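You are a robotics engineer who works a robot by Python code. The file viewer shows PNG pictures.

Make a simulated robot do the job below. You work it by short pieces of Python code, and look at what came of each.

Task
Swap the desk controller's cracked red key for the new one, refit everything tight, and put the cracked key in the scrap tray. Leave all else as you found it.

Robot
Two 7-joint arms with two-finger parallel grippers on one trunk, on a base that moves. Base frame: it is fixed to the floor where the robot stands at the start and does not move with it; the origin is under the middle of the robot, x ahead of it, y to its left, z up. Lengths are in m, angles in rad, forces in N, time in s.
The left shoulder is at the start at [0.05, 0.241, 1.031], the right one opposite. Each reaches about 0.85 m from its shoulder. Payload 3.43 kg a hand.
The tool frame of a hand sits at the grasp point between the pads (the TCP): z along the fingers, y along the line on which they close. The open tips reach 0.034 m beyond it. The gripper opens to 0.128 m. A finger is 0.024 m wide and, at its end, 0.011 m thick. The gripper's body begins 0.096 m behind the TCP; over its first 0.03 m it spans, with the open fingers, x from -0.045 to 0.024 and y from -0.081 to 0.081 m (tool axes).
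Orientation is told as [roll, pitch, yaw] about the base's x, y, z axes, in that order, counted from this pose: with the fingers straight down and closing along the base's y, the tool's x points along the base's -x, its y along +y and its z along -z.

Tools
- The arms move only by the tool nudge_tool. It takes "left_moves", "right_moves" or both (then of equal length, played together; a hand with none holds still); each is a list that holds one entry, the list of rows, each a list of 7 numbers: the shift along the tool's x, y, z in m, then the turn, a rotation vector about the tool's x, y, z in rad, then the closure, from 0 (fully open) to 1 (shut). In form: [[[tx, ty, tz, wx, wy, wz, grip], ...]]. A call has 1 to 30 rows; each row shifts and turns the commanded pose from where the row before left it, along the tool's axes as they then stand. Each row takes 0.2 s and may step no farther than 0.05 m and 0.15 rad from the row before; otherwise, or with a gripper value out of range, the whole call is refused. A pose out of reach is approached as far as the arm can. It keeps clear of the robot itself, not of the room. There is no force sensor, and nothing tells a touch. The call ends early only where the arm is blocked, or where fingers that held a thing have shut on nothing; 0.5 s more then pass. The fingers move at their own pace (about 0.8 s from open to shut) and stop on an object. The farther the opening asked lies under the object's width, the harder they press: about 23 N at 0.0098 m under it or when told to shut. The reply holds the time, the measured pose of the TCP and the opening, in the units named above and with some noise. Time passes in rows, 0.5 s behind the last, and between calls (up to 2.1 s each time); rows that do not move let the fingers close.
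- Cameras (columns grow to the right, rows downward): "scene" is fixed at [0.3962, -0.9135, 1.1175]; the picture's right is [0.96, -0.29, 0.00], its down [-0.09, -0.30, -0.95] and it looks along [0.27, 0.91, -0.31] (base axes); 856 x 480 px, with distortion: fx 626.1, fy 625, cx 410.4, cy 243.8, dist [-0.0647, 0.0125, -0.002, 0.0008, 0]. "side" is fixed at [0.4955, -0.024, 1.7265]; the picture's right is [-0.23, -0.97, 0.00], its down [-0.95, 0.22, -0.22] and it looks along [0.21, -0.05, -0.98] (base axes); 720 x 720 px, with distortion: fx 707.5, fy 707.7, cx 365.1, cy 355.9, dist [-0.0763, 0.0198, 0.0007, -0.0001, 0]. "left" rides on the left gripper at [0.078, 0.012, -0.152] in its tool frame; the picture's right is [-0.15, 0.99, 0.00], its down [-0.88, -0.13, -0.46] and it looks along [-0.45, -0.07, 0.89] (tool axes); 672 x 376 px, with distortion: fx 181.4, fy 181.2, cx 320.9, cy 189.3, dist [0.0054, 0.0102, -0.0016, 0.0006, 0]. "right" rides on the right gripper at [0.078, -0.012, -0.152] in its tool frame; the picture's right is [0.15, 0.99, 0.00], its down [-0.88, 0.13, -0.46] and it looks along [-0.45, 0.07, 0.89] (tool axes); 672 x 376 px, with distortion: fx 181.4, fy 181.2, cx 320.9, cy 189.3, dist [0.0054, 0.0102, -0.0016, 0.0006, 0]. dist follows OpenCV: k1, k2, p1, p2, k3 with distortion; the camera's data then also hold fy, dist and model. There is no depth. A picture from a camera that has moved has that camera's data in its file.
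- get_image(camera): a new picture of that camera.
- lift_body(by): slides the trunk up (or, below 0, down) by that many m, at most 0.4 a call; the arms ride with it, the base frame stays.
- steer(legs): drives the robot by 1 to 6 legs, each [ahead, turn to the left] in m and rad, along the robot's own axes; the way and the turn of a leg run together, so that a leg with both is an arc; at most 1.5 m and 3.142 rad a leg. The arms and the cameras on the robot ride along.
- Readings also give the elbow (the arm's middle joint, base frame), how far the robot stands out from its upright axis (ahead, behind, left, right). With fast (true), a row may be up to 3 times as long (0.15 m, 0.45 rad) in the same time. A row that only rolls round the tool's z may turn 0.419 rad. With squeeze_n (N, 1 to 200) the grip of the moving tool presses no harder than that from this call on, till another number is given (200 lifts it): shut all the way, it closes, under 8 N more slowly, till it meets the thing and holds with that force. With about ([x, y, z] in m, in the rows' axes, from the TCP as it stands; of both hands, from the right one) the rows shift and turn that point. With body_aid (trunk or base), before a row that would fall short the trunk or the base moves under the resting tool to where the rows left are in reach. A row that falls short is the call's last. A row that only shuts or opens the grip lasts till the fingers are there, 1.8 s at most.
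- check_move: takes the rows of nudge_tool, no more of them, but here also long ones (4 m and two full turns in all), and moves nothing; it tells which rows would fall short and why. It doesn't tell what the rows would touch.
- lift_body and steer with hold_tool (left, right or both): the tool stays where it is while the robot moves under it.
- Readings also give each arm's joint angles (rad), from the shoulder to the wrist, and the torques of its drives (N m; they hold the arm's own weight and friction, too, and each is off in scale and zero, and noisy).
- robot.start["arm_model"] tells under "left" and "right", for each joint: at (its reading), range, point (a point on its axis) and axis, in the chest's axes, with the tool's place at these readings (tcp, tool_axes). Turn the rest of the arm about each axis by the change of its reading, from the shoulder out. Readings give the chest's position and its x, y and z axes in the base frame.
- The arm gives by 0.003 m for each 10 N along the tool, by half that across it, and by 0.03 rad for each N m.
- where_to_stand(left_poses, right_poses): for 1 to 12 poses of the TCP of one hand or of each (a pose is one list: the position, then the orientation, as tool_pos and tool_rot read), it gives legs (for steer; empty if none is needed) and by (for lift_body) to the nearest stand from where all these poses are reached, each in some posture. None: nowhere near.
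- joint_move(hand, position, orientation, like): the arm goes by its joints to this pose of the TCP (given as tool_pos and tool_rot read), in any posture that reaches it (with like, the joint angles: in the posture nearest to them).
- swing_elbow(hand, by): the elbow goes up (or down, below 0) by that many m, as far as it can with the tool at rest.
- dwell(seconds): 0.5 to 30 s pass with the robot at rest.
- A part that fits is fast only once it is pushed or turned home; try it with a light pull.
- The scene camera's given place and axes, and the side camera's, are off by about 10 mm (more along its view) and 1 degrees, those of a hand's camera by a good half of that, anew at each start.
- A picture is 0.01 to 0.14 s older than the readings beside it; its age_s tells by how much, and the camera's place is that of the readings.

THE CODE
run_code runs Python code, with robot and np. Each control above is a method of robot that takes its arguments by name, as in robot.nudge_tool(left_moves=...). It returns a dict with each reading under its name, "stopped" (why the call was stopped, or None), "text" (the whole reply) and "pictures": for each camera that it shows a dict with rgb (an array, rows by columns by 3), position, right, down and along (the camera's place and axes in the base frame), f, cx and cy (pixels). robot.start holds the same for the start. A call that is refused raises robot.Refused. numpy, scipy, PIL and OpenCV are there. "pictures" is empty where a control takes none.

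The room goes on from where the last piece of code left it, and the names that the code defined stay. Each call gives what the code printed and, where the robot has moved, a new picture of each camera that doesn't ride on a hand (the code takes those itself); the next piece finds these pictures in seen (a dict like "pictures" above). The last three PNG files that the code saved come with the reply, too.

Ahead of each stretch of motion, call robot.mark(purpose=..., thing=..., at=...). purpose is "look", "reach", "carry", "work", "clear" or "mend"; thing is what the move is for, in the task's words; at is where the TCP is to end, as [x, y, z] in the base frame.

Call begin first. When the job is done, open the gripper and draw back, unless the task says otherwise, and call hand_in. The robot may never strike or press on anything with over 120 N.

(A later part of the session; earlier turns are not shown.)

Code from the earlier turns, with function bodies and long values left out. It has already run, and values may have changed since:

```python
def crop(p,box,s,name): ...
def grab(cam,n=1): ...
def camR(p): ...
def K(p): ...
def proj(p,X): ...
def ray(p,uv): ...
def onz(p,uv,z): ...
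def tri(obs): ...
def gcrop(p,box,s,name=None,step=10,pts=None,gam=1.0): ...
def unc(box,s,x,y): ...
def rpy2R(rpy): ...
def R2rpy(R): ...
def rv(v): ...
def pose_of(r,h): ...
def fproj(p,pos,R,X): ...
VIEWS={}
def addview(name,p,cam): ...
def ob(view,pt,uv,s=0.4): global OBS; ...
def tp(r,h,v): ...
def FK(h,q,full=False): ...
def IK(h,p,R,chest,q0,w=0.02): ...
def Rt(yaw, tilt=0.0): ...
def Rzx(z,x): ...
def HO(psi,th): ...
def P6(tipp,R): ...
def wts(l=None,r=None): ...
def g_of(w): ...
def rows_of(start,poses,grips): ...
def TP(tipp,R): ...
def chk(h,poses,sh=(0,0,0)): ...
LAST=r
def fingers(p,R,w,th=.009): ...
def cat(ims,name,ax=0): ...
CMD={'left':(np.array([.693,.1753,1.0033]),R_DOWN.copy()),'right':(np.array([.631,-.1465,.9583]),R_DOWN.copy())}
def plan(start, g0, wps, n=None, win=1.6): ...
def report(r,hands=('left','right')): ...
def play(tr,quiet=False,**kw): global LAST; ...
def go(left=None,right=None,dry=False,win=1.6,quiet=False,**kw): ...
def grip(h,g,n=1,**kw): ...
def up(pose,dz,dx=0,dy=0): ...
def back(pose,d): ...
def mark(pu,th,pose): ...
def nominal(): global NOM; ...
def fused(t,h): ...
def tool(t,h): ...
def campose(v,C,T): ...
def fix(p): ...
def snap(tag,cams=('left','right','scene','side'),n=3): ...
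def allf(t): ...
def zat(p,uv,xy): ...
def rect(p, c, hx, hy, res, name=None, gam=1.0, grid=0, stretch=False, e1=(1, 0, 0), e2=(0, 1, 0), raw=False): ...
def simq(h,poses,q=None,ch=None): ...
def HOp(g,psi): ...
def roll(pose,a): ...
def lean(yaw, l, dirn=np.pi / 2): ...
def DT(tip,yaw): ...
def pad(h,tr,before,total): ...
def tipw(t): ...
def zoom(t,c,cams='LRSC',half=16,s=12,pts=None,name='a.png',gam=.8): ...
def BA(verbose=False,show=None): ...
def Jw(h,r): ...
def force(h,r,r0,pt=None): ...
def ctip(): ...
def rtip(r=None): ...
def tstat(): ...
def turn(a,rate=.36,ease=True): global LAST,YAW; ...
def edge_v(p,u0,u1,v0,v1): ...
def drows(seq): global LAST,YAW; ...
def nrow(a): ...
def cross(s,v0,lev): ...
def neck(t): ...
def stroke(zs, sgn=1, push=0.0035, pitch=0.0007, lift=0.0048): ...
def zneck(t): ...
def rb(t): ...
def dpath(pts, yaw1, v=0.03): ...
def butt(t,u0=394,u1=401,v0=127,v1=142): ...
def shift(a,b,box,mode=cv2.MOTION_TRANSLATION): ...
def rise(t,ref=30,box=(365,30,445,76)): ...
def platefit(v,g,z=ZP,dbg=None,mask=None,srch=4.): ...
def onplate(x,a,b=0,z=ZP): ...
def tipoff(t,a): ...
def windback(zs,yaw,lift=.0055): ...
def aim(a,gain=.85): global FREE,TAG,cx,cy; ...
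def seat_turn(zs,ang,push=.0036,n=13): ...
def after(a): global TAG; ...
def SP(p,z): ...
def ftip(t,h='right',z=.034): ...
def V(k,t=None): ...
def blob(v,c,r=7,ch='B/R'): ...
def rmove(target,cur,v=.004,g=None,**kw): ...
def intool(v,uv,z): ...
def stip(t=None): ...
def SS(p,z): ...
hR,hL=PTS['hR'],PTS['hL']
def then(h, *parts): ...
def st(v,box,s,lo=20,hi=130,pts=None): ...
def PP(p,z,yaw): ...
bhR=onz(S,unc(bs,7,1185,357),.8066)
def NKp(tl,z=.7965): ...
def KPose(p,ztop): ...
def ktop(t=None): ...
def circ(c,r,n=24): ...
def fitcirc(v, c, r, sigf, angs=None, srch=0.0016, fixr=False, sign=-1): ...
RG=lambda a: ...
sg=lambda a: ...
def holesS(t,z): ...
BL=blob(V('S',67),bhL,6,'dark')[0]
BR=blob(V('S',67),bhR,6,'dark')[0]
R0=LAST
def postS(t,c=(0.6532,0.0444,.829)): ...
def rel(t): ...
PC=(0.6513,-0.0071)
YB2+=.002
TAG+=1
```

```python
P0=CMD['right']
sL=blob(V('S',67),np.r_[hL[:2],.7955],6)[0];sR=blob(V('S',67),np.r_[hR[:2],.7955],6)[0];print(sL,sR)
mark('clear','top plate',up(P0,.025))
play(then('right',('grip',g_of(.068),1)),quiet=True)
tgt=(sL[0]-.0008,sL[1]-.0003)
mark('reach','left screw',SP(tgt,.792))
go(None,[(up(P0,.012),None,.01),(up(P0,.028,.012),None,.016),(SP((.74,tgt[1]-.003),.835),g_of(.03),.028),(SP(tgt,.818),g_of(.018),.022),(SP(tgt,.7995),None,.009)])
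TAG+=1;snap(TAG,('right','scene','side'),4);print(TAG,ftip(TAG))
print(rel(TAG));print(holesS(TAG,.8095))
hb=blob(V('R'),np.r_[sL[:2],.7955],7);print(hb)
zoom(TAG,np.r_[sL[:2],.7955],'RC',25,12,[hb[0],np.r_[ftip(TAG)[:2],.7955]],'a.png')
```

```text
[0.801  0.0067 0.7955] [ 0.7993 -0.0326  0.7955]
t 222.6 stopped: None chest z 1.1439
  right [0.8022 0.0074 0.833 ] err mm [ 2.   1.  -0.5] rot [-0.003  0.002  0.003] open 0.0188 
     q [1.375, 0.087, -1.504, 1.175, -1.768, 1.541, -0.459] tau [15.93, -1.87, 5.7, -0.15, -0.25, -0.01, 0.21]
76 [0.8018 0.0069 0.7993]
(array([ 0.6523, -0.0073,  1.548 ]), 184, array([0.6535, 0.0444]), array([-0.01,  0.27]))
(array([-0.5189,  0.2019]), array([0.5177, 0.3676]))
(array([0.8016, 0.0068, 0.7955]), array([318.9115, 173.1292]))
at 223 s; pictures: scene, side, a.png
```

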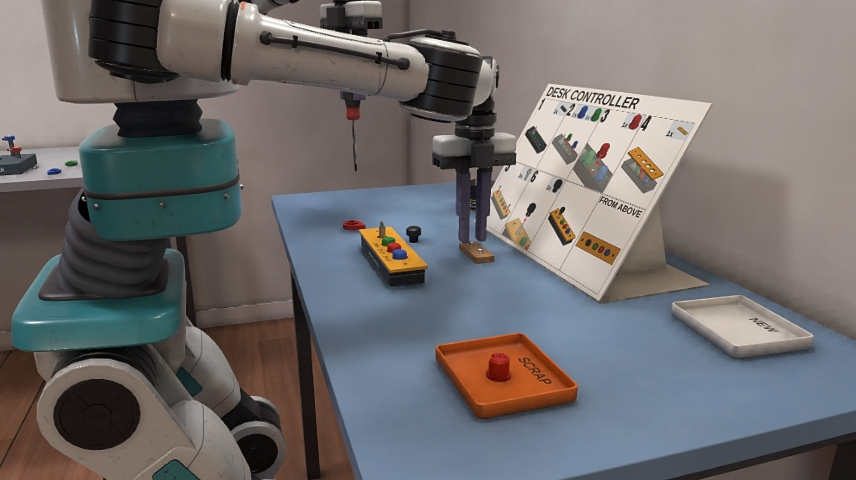

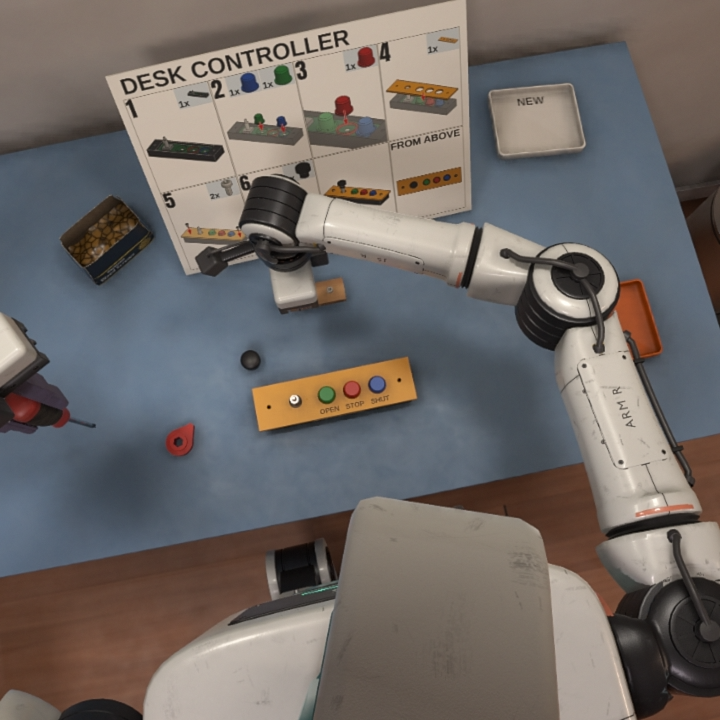

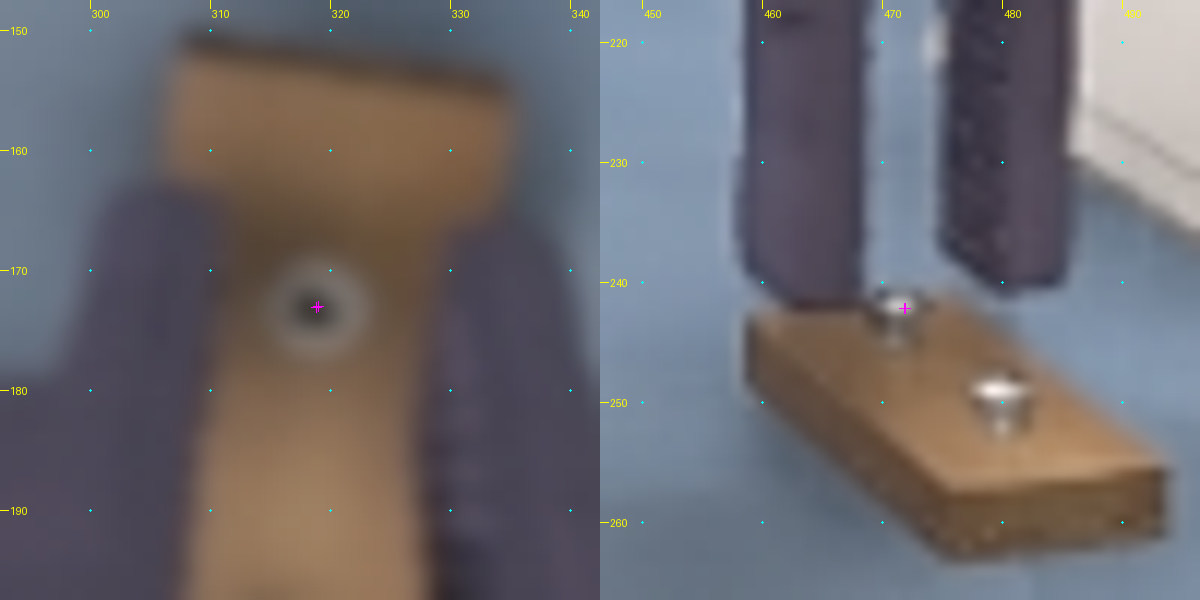

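```python
XP=platefit(V('S'),np.array([.6523,-.0075,1.543]))[0];pL=onplate(XP,.088);pR=onplate(XP,-.088);print(pL,pR,BL,BR)
go(None,[(SP(tgt,.7921),g_of(.016),.004)],win=1,quiet=True)
grip('right',1,squeeze_n=10)
TAG+=1;snap(TAG,('right','scene'),4);print(TAG,ftip(TAG))
hb=blob(V('R'),np.r_[sL[:2],.7955],5);print(hb)
zoom(TAG,np.r_[sL[:2],.7955],'RC',20,15,[hb[0],np.r_[ftip(TAG)[:2],.7955]],'a.png',gam=.6)
assert .006<LAST['right_opening']<.0095
S0p=CMD['right']
hv=(pL[0]-.0008,pL[1]-.0003)
mark('carry','left screw',SP(hv,.813))
go(None,[(up(S0p,.011),None,.005),(up(S0p,.03,-.012,.004),None,.015),(SP((.76,.045),.842),None,.025),(SP((.69,hv[1]),.842),None,.025),(SP(hv,.836),None,.018),(SP(hv,.8225),None,.006)])
TAG+=1;snap(TAG,('right','scene','side','left'),5);print(TAG,ftip(TAG))
zoom(TAG,pL+[0,0,.006],'RCSL',18,10,[pL],'b.png',gam=.6)
```

```text
[0.6543 0.0807 0.8106] [ 0.6502 -0.0953  0.8106] [0.655  0.0806 0.8066] [ 0.6501 -0.0958  0.8066]
t 224.5 stopped: None chest z 1.1439
  right [0.8002 0.0079 0.8276] err mm [0.  1.5 1.5] rot [-0.003  0.003  0.003] open 0.0081 
     q [1.365, 0.087, -1.51, 1.171, -1.773, 1.531, -0.461] tau [15.58, -1.7, 5.61, 0.26, -0.27, 0.0, 0.25]
77 [0.8007 0.0071 0.7939]
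(array([0.793 , 0.0066, 0.7955]), array([311.994 , 174.6517]))
t 227.8 stopped: None chest z 1.1439
  right [0.653  0.0802 0.8564] err mm [-0.5 -0.2 -0.1] rot [-0.003  0.003  0.003] open 0.0081 
     q [1.374, -0.005, -1.531, 1.6, -1.765, 1.62, 0.056] tau [12.46, -2.26, 6.14, 0.04, -0.29, -0.07, 0.21]
78 [0.6535 0.0799 0.8228]
at 228 s; pictures: scene, side, a.png, b.png
```

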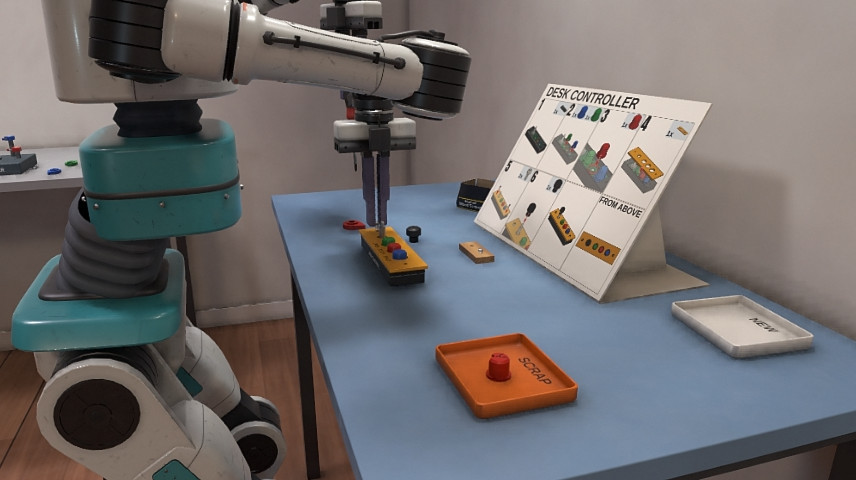

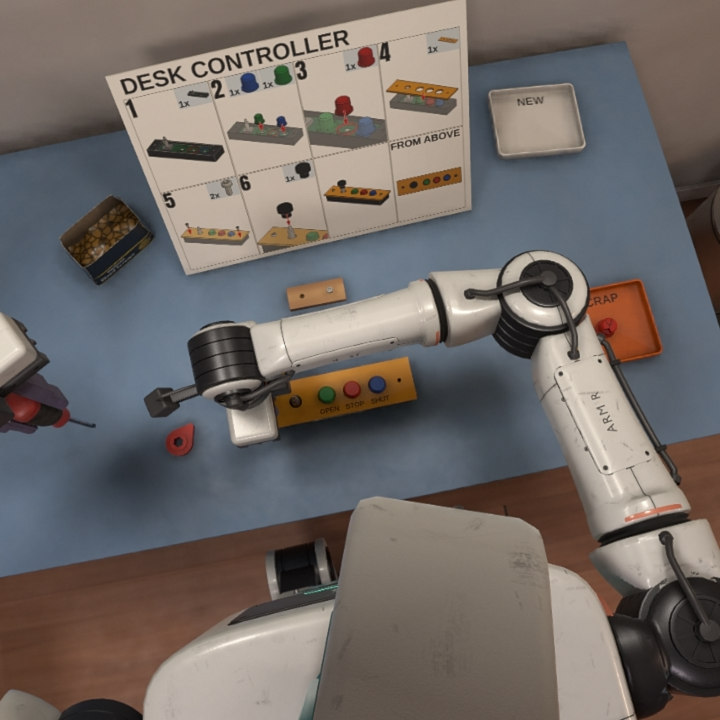

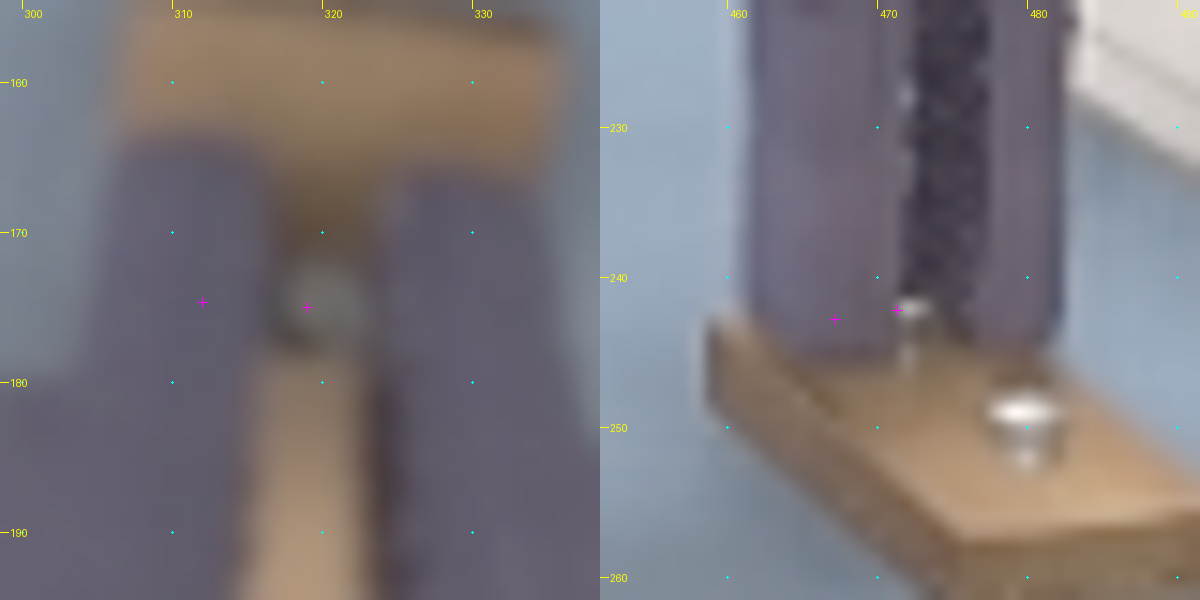

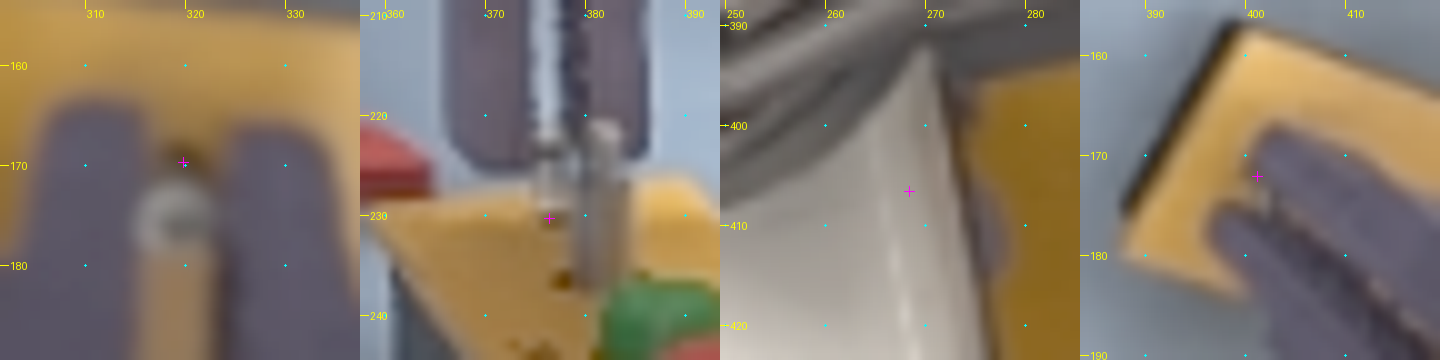

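```python
snap(TAG,('right','scene','left'),10)
xr=platefit(V('R'),XP[:3].copy());print(xr,onplate(xr[0],.088),ftip(TAG))
cat([st(V('R'),(308,160,332,186),28,30,190),st(V('C'),(366,216,388,236),32,40,220)],'a.png')
cat([st(V('C',76),(366,216,388,236),32,40,250),st(V('L'),(392,163,412,183),32,40,220)],'b.png')
np.set_printoptions(linewidth=200)
print(V('C')['rgb'][220:233,371:382,2]);print(V('C')['rgb'][220:233,371:382,0]);print(V('C',76)['rgb'][227:233,371:382,0])
print(V('R')['rgb'][165:182,314:326,2]);print(V('R')['rgb'][165:182,314:326,0])
print([k for k in VIEWS if k[1:].isdigit() and 40<=int(k[1:])<=50])
```

```text
(array([ 0.6522, -0.0072,  1.5488,  0.0674]), 43, 0.037417011608437654) [0.6541 0.0808 0.8106] [0.6535 0.0799 0.8228]
[[ 59  57  52  54  93 166 124  49  37  42  58]
 [ 58  55  52  51  65 140 112  53  34  49  97]
 [ 58  55  48  52  80 138 114  63  34  48  74]
 [ 57  55  47  51  55  74  64  62  48  45  65]
 [ 57  54  46  51  42  43  40  63  81  52  64]
 [ 48  47  42  47  59  90  73  82 105  63  74]
 [ 75  73  72  74  80  99  75  77  88  53  59]
 [110 108 106 112  89  96  78  74  67  48  53]
 [ 90  88  86  94  79  94  82  78  68  55  58]
 [ 65  61  60  69  77 107  95  84  69  58  60]
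 [ 45  47  51  45  44  40  34  41  57  58  59]
 [ 28  29  31  31  37  19  18  34  53  56  60]
 [ 27  26  26  27  29  35  39  46  51  51  55]]
[[ 55  54  50  46  76 142 101  34  31  40  59]
 [ 55  53  49  46  56 127 100  46  31  49 101]
 [ 55  53  47  50  78 134 111  62  34  50  80]
 [ 55  54  46  51  55  75  64  61  46  45  69]
 [ 53  52  44  50  42  44  39  58  74  47  64]
 [ 40  41  36  42  57  91  71  74  94  55  72]
 [ 63  64  65  70  81 102  76  72  79  48  59]
 [118 119 121 129 105 108  88  81  68  48  58]
 [147 148 149 154 124 122 104  97  80  60  67]
 [163 162 161 160 145 149 126 112  85  65  71]
 [153 156 158 143 121  93  74  73  75  65  71]
 [125 126 126 120 115  83  71  74  73  65  72]
 [113 110 110 109 107 108 104  94  76  64  71]]
[[128 131 134 145 148 151 162 153  91  67  77]
 [186 190 193 198 200 204 208 190  99  68 100]
 [219 221 223 224 225 226 225 213 110  74 107]
 [228 229 230 230 228 208 209 203 113  77 107]
 [230 232 232 232 222 179 176 187 110  80 108]
 [229 231 231 229 230 231 229 218 116  83 108]]
[[49 46 45 42 38 35 34 33 32 31 33 38]
 [54 50 48 45 39 36 34 33 31 30 32 38]
 [56 52 50 45 37 31 29 29 29 30 35 41]
 [58 54 50 43 31 21 18 20 25 31 40 46]
 [58 54 50 41 29 18 12 13 21 30 42 50]
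 [58 54 50 43 34 28 21 17 20 30 42 52]
 [58 56 51 47 44 41 37 29 27 32 42 51]
 [58 56 56 60 66 68 62 51 39 36 43 50]
 [57 59 70 84 91 90 83 71 56 45 45 51]
 [58 65 84 97 95 88 82 75 65 53 50 55]
 [59 71 88 92 81 71 68 65 62 55 52 55]
 [60 74 91 89 69 57 56 55 55 50 49 53]
 [59 73 91 91 72 56 55 56 52 44 43 49]
 [57 65 80 85 75 65 63 62 53 40 37 45]
 [55 58 66 70 67 63 62 60 52 40 34 40]
 [54 56 59 59 56 54 54 54 48 38 31 37]
 [54 55 57 55 51 49 50 49 43 32 26 35]]
[[ 62  70  85 101 110 114 117 118 116 112 109 109]
 [ 55  62  78  95 103 108 110 111 108 102  94  88]
 [ 53  59  73  87  92  93  95  99  98  93  84  73]
 [ 52  57  67  76  74  69  70  78  85  84  78  67]
 [ 52  55  63  66  61  52  49  57  69  74  72  63]
 [ 51  54  60  62  58  52  47  48  57  64  64  60]
 [ 51  54  58  61  62  59  55  51  52  57  57  54]
 [ 51  54  60  70  79  80  74  65  56  52  51  50]
 [ 50  55  72  91 100  98  91  79  66  54  49  49]
 [ 51  62  86 102 102  95  88  81  71  57  51  51]
 [ 52  67  90  97  87  78  73  70  66  58  52  51]
 [ 53  72  93  95  77  64  63  62  60  53  48  48]
 [ 53  73  97 101  83  68  67  68  61  49  44  45]
 [ 52  67  91 103  96  87  85  83  71  52  41  42]
 [ 52  65  85  99 101  98  98  94  80  58  41  38]
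 [ 54  67  86  99 103 103 102  98  83  59  39  36]
 [ 54  68  87 100 105 105 105  99  81  55  35  33]]
['R40', 'C40', 'R41', 'C41', 'R42', 'C42', 'L42', 'R43', 'C43', 'L44', 'R44', 'C44', 'S44', 'R45', 'R46', 'C46', 'R47', 'C47', 'R48', 'C48', 'R49', 'C49', 'S49', 'L49', 'R50', 'C50']
at 228 s; pictures: a.png, b.png
```

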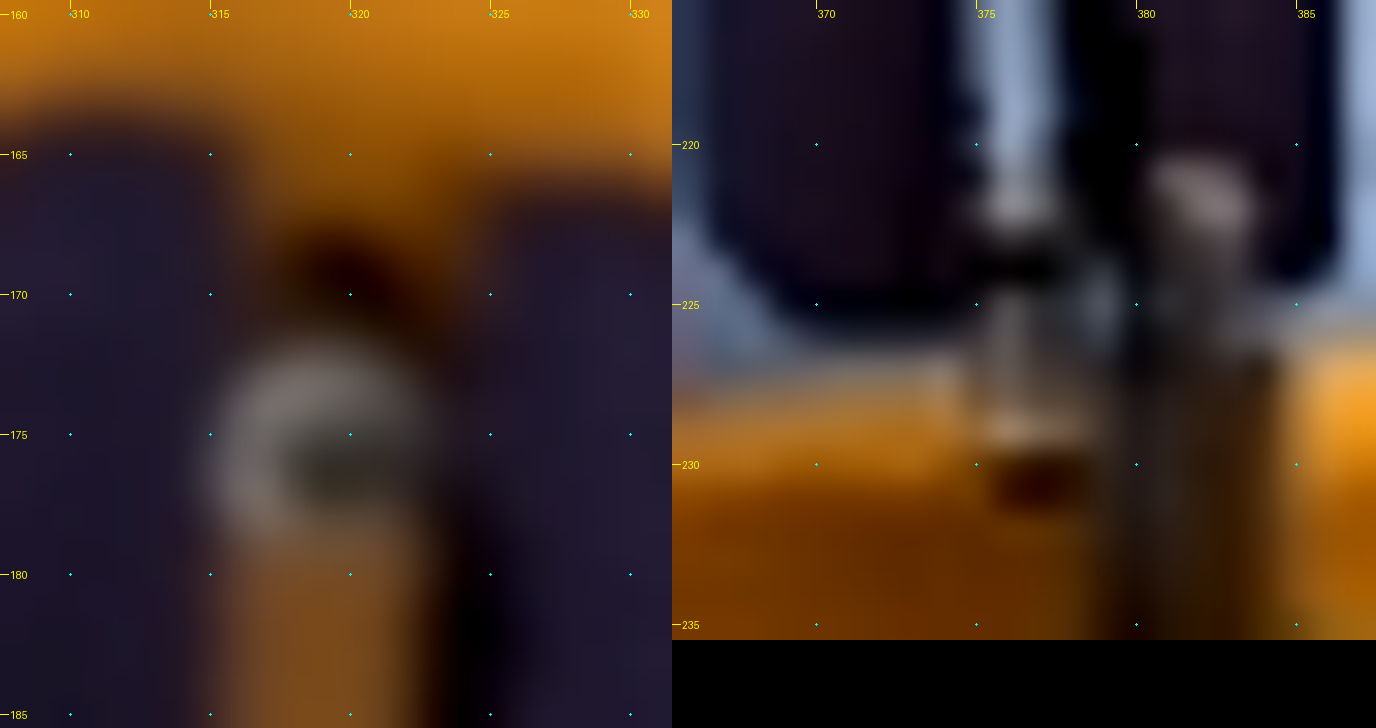

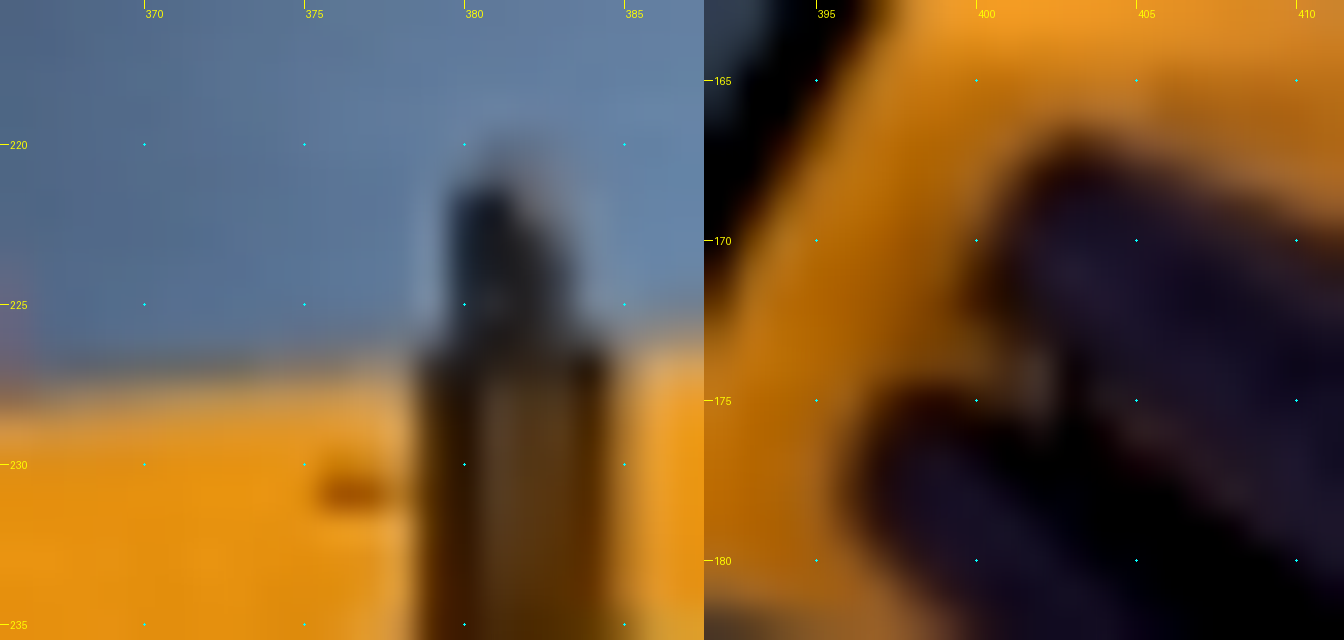

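```python
f=fix(V('R'))
for z in (.8235,.8242,.825): print(z,onz(f,(319.1,175.3),z))
print(proj(f,[onplate(xr[0],.088),onplate(xr[0],.088)+[0,.0025,0]]))
fc=fix(V('C'));print(proj(fc,pL),zat(fc,(376.4,229.1),pL),zat(fc,(376.5,230.7),pL),zat(fc,(376.4,221.8),pL))
print('holes in block',onz(fix(V('R',77)),(319.4,175.2),.7955), ftip(77))
print(blob(V('S'),hL,5,'dark'))
```

```text
0.8235 [0.6536 0.0792 0.8235]
0.8242 [0.6536 0.0795 0.8242]
0.825 [0.6536 0.0798 0.825 ]
[[319.7292 169.6119]
 [319.9569 167.602 ]]
[[376.4958 230.398 ]] [0.6542 0.0807 0.8129] [0.6543 0.0807 0.8101] [0.6545 0.0806 0.8261]
holes in block [0.8011 0.0069 0.7955] [0.8007 0.0071 0.7939]
(array([0.8006, 0.007 , 0.7905]), array([301.5534, 295.5931]))
at 228 s; pictures: none, as the robot has not moved
```

```python
def headoff(a,uv,dz=.0016):
    xr=platefit(V('R'),XP[:3].copy())[0];h=onz(fix(V('R')),uv,ftip(TAG)[2]+dz);return ((h-onplate(xr,a))[:2]*1000).round(2)
R0=LAST
hv=(hv[0]+.0007,hv[1]+.0009)
play(then('right',[(SP(hv,.8223),None,.004)],[(SP(hv,.8192),None,.002)]))
print('F',force('right',LAST,R0,(0,0,.044)).round(1))
TAG+=1;snap(TAG,('right','scene'),8);print(TAG,ftip(TAG),headoff(.088,(319.1,175.3)))
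cat([st(V('R'),(308,160,332,186),28,30,190),st(V('C'),(366,216,388,236),32,40,220)],'a.png')
```

```text
t 228.9 stopped: None chest z 1.1439
  right [0.6555 0.0811 0.8538] err mm [ 1.3 -0.2  0.6] rot [-0.003  0.003  0.003] open 0.0081 
     q [1.37, -0.007, -1.534, 1.595, -1.768, 1.614, 0.052] tau [12.57, -1.42, 6.2, 0.42, -0.31, -0.07, 0.26]
F [-0.   0.1 -0.5]
79 [0.6558 0.081  0.82  ] [ 0.4  -1.08]
at 229 s; pictures: scene, side, a.png
```

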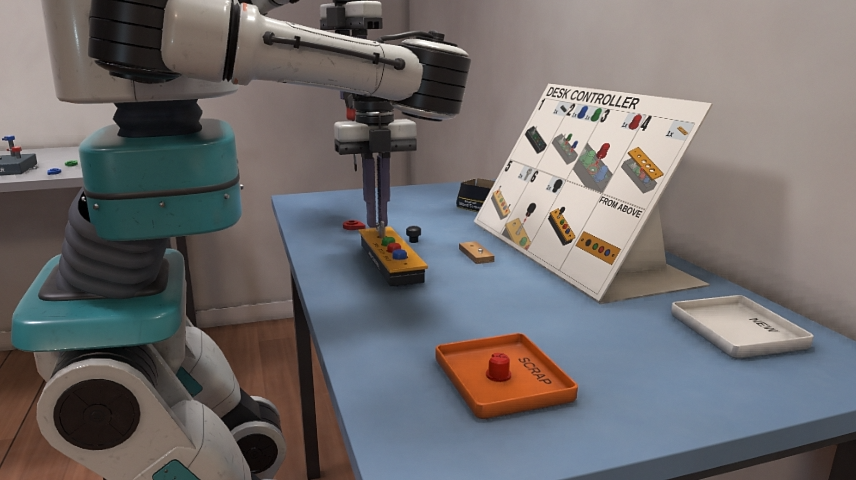

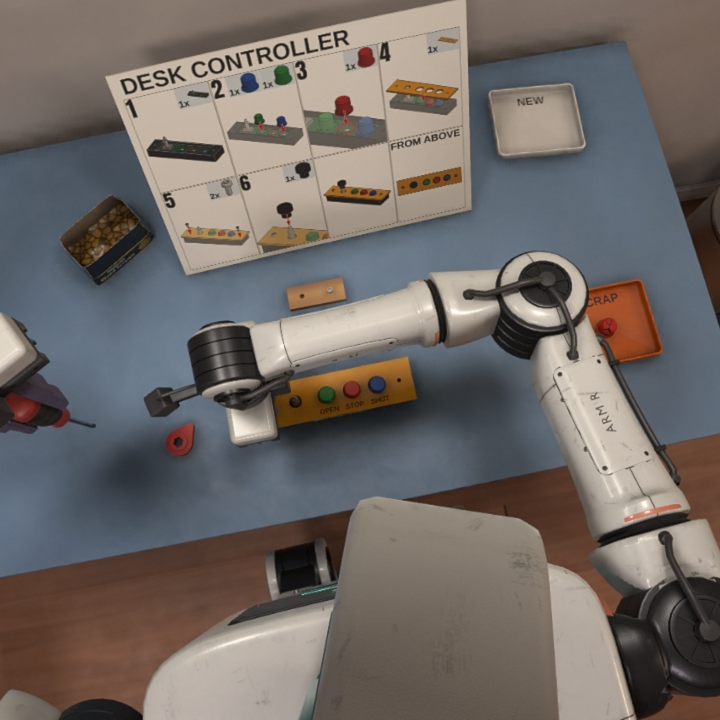

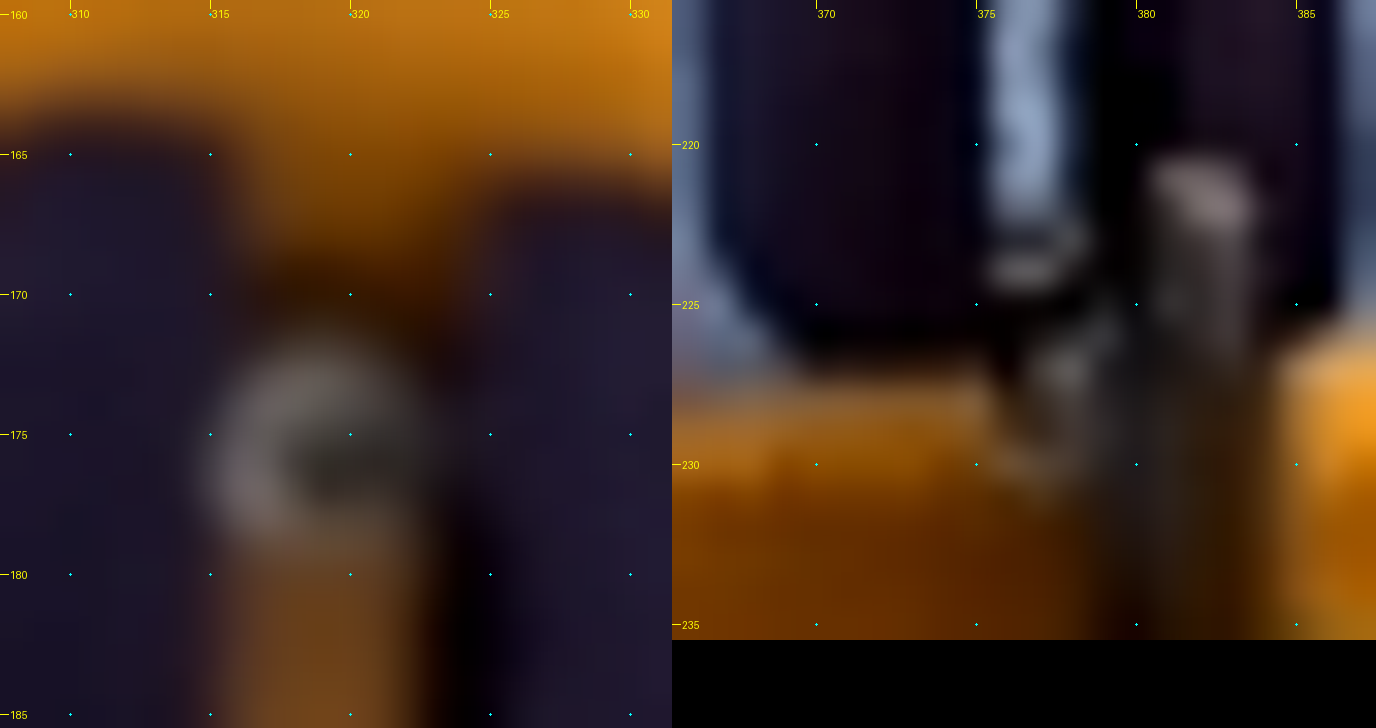

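```python
hv=(hv[0],hv[1]+.0008)
play(then('right',[(SP(hv,.8191),None,.004)],[(SP(hv,.8165),None,.002)]))
print('F',force('right',LAST,R0,(0,0,.044)).round(1))
TAG+=1;snap(TAG,('right','scene','side'),8);print(TAG,ftip(TAG),headoff(.088,(319.1,175.3)))
print('hand in scene',shift(V('C',78),V('C'),(335,118,415,152)).round(2),'plate in side',shift(V('S',78),V('S'),(385,352,422,406)).round(2))
cat([st(V('R'),(308,160,332,186),28,30,190),st(V('C'),(366,216,388,236),32,40,220)],'a.png')
```

```text
t 230.1 stopped: None chest z 1.1439
  right [0.656  0.0823 0.8542] err mm [1.8 0.2 3.7] rot [-0.003  0.003  0.003] open 0.0081 
     q [1.368, -0.014, -1.536, 1.587, -1.772, 1.611, 0.051] tau [12.43, -2.2, 6.15, 0.06, -0.26, -0.05, 0.21]
F [ 0.1  0.1 -0.1]
80 [0.6558 0.0829 0.8187] [ 0.21 -0.05]
hand in scene [0.14 2.35] plate in side [-0.89  0.16]
at 230 s; pictures: scene, side, a.png
```

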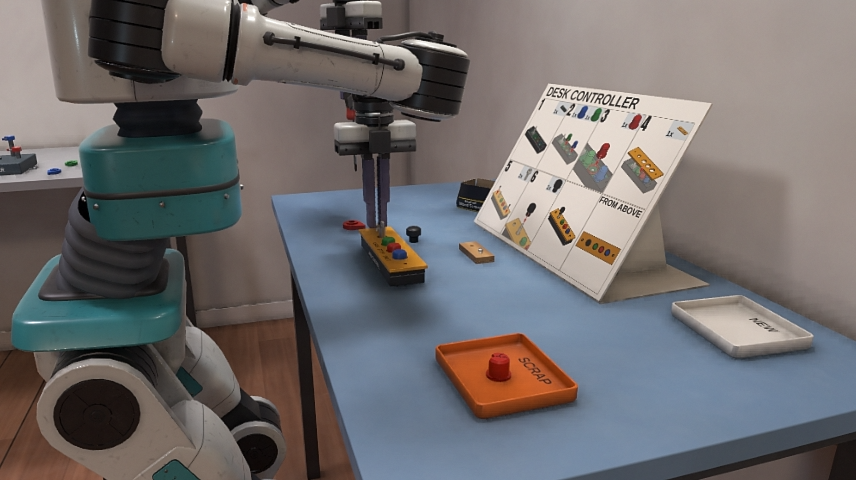

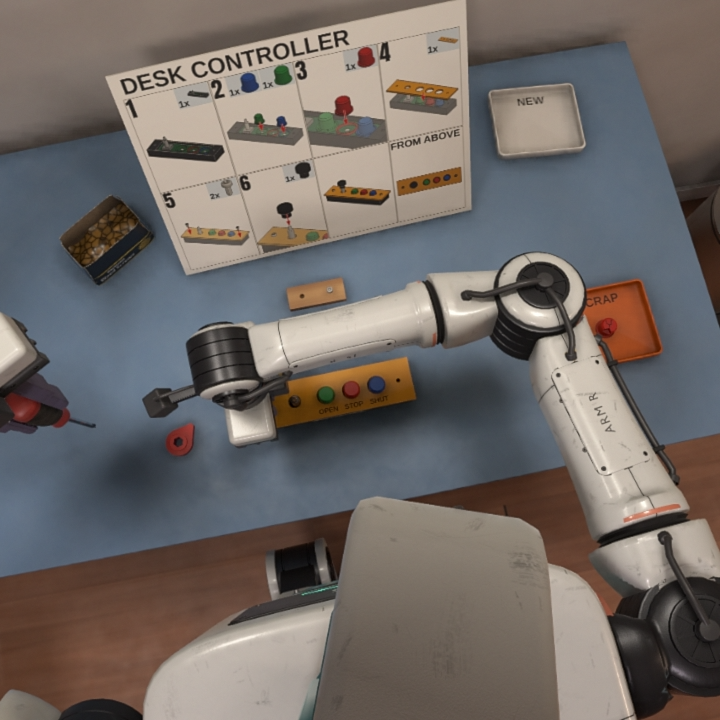

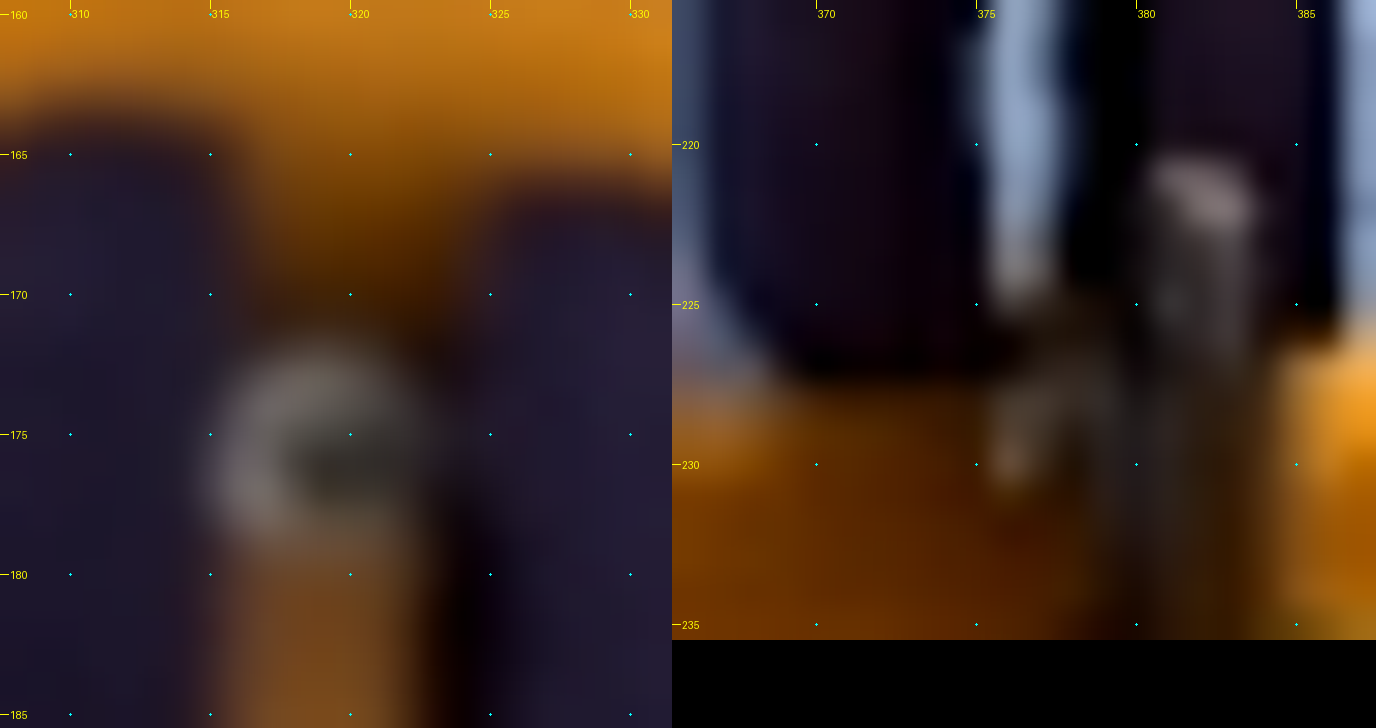

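```python
print(rel(78));print(rel(80))
def handd(t0,t1,boxS=(200,330,275,445),boxC=(335,118,415,152),pt=(0,-.05,-.1)):
    # displacement of the right gripper's body between two tags, from both fixed cameras
    p,R=tool(t0,'right');X=p+R@np.array(pt);A=[];b=[]
    for k,box in (('S',boxS),('C',boxC)):
        f=fix(V(k,t0));u=proj(f,X)[0];A.append(np.array([(proj(f,X+e*1e-3)[0]-u) for e in np.eye(3)]).T);b.append(shift(V(k,t0),V(k,t1),box))
    return np.linalg.lstsq(np.vstack(A),np.concatenate(b),rcond=None)[0].round(2)
print(handd(78,80,boxS=(222,408,268,450)))
print(shift(V('S',78),V('S',80),(222,408,268,450)))
print('body in scene',shift(V('C',78),V('C',80),(386,276,428,290)).round(2))
print('plate in R',[platefit(V('R',t),XP[:3].copy())[0].round(4) for t in (78,79,80)],[ftip(t) for t in (78,79,80)])
print(blob(V('S'),np.r_[bhR[:2],.8095],6,'dark')[0]-BR)
cat([gcrop(V('S',t),(215,350,425,455),5,None,10,gam=.7) for t in (78,80)],'a.png',1)
```

```text
(array([ 0.6522, -0.0072,  1.5482]), 136, array([0.6521, 0.0437]), array([1.33, 1.1 ]))
(array([ 0.6524, -0.0059,  1.547 ]), 136, array([0.6519, 0.0441]), array([1.72, 1.94]))
[ 0.79  2.59 -4.28]
[-1.828   0.2025]
body in scene [ 0.01 -0.04]
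plate in R [array([ 0.6522, -0.0072,  1.5488,  0.0674]), array([ 0.6537, -0.0063,  1.5509,  0.0554]), array([ 0.6537, -0.0054,  1.5476,  0.0972])] [array([0.6535, 0.0799, 0.8228]), array([0.6558, 0.081 , 0.82  ]), array([0.6558, 0.0829, 0.8187])]
[0.0005 0.002  0.0029]
at 230 s; pictures: a.png
```

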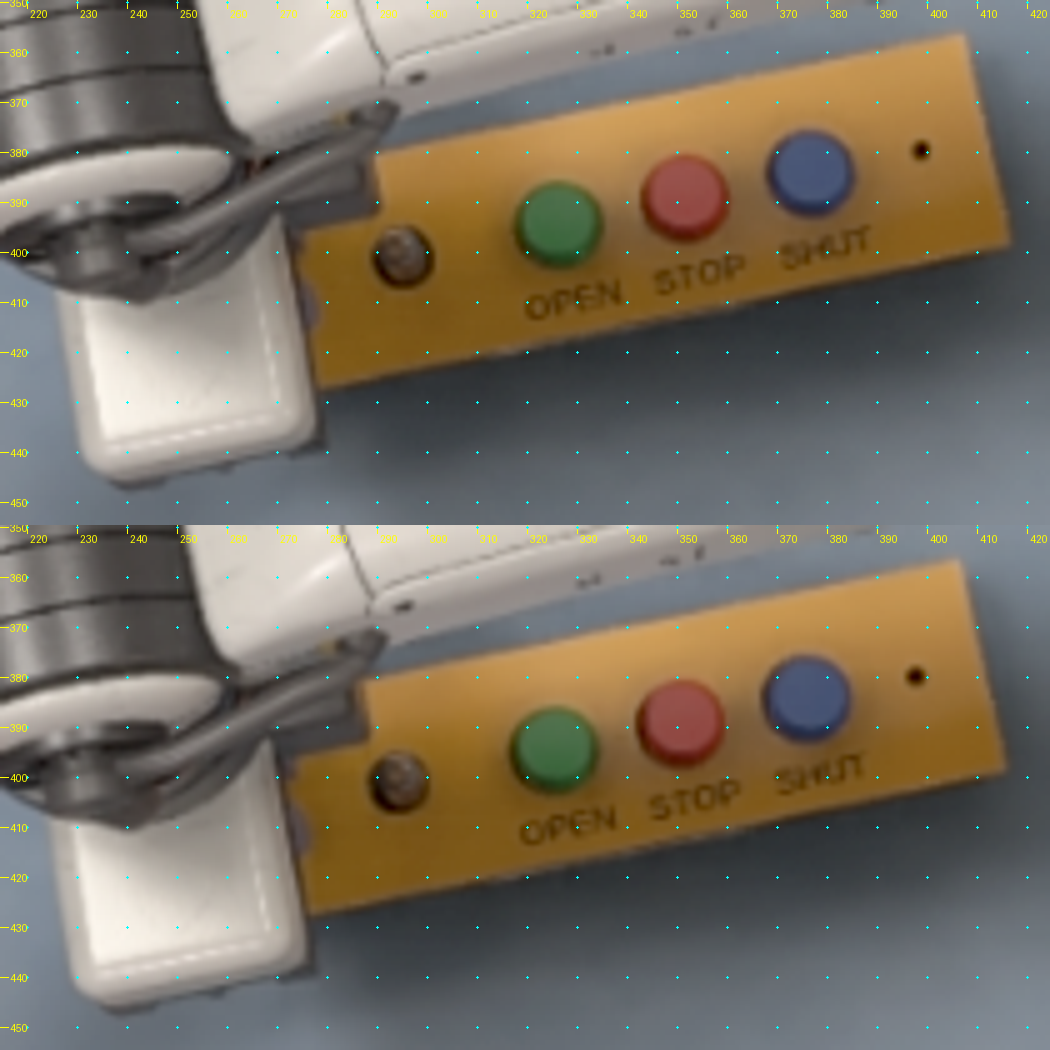

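```python
def scr(t0,boxS=(222,408,268,450),boxC=(335,118,415,152)):
    global TAG
    print('F',force('right',LAST,R0,(0,0,.044)).round(1))
    TAG+=1;snap(TAG,('right','scene','side'),6);x=platefit(V('S'),XP[:3].copy())[0]
    print(TAG,'tips',ftip(TAG),'hand moved',handd(t0,TAG,boxS,boxC),'plate holes - body holes',((onplate(x,.088)-B0L)[:2]*1e3).round(2),((onplate(x,-.088)-B0R)[:2]*1e3).round(2))
B0L=np.array([.6549,.0804,.8066]);B0R=np.array([.6500,-.0956,.8066])
hv=(hv[0],hv[1]-.0014)
play(then('right',[(SP(hv,.817),None,.004)]))
scr(78)
```

```text
t 230.8 stopped: None chest z 1.1439
  right [0.6549 0.0807 0.8519] err mm [0.7 0.  0.9] rot [-0.001  0.002  0.003] open 0.0081 
     q [1.367, -0.007, -1.536, 1.595, -1.772, 1.611, 0.052] tau [12.49, -1.53, 6.28, 0.3, -0.29, 0.06, 0.28]
F [ 0.   0.5 -0.8]
81 tips [0.6546 0.0806 0.8176] hand moved [ 0.62  0.74 -4.38] plate holes - body holes [-0.43  1.38] [0.28 1.43]
at 231 s; pictures: scene, side
```

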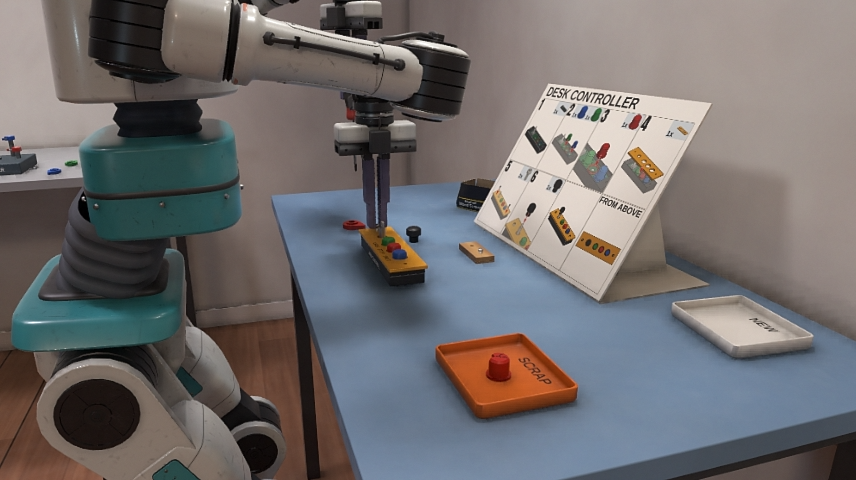

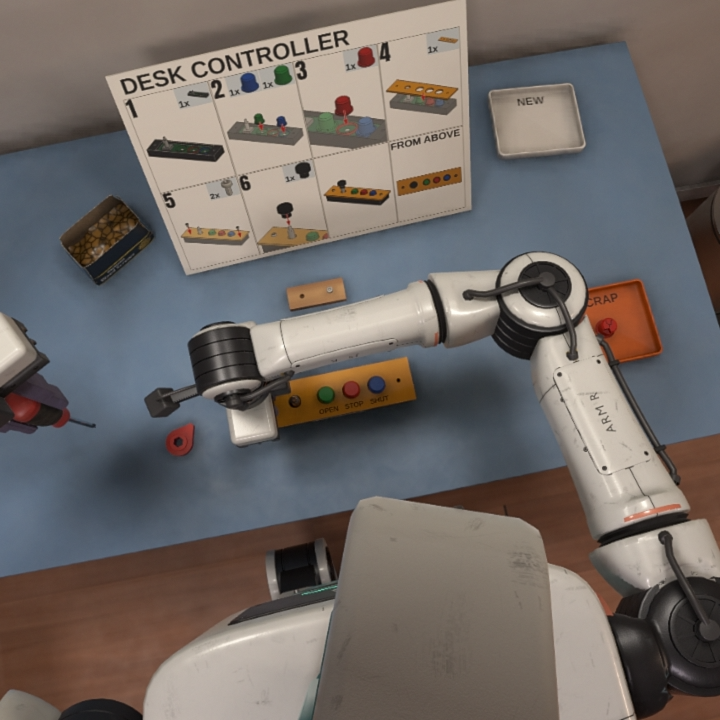

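```python
hv=(hv[0],hv[1]-.001)
play(then('right',[(SP(hv,.8168),None,.004)],[(SP(hv,.8143),None,.002)]))
scr(78)
cat([st(V('R'),(308,160,332,186),28,30,190),st(V('C'),(366,216,388,236),32,40,220)],'a.png')
cat([st(V('R',41),(308,160,332,186),28,30,190),st(V('C',41),(366,216,388,236),32,40,220)],'b.png');print(ftip(41))
```

```text
t 232.1 stopped: None chest z 1.1439
  right [0.655  0.0814 0.8491] err mm [0.8 1.7 0.8] rot [-0.001  0.002  0.003] open 0.0081 
     q [1.363, -0.003, -1.541, 1.599, -1.777, 1.606, 0.054] tau [12.42, -1.31, 6.19, 0.46, -0.3, 0.01, 0.28]
F [ 0.   0.4 -0.6]
82 tips [0.655  0.0809 0.8159] hand moved [ 0.26 -0.32 -7.08] plate holes - body holes [-0.78  0.24] [0.34 0.28]
[ 0.6488 -0.0955  0.8253]
at 232 s; pictures: scene, side, a.png, b.png
```

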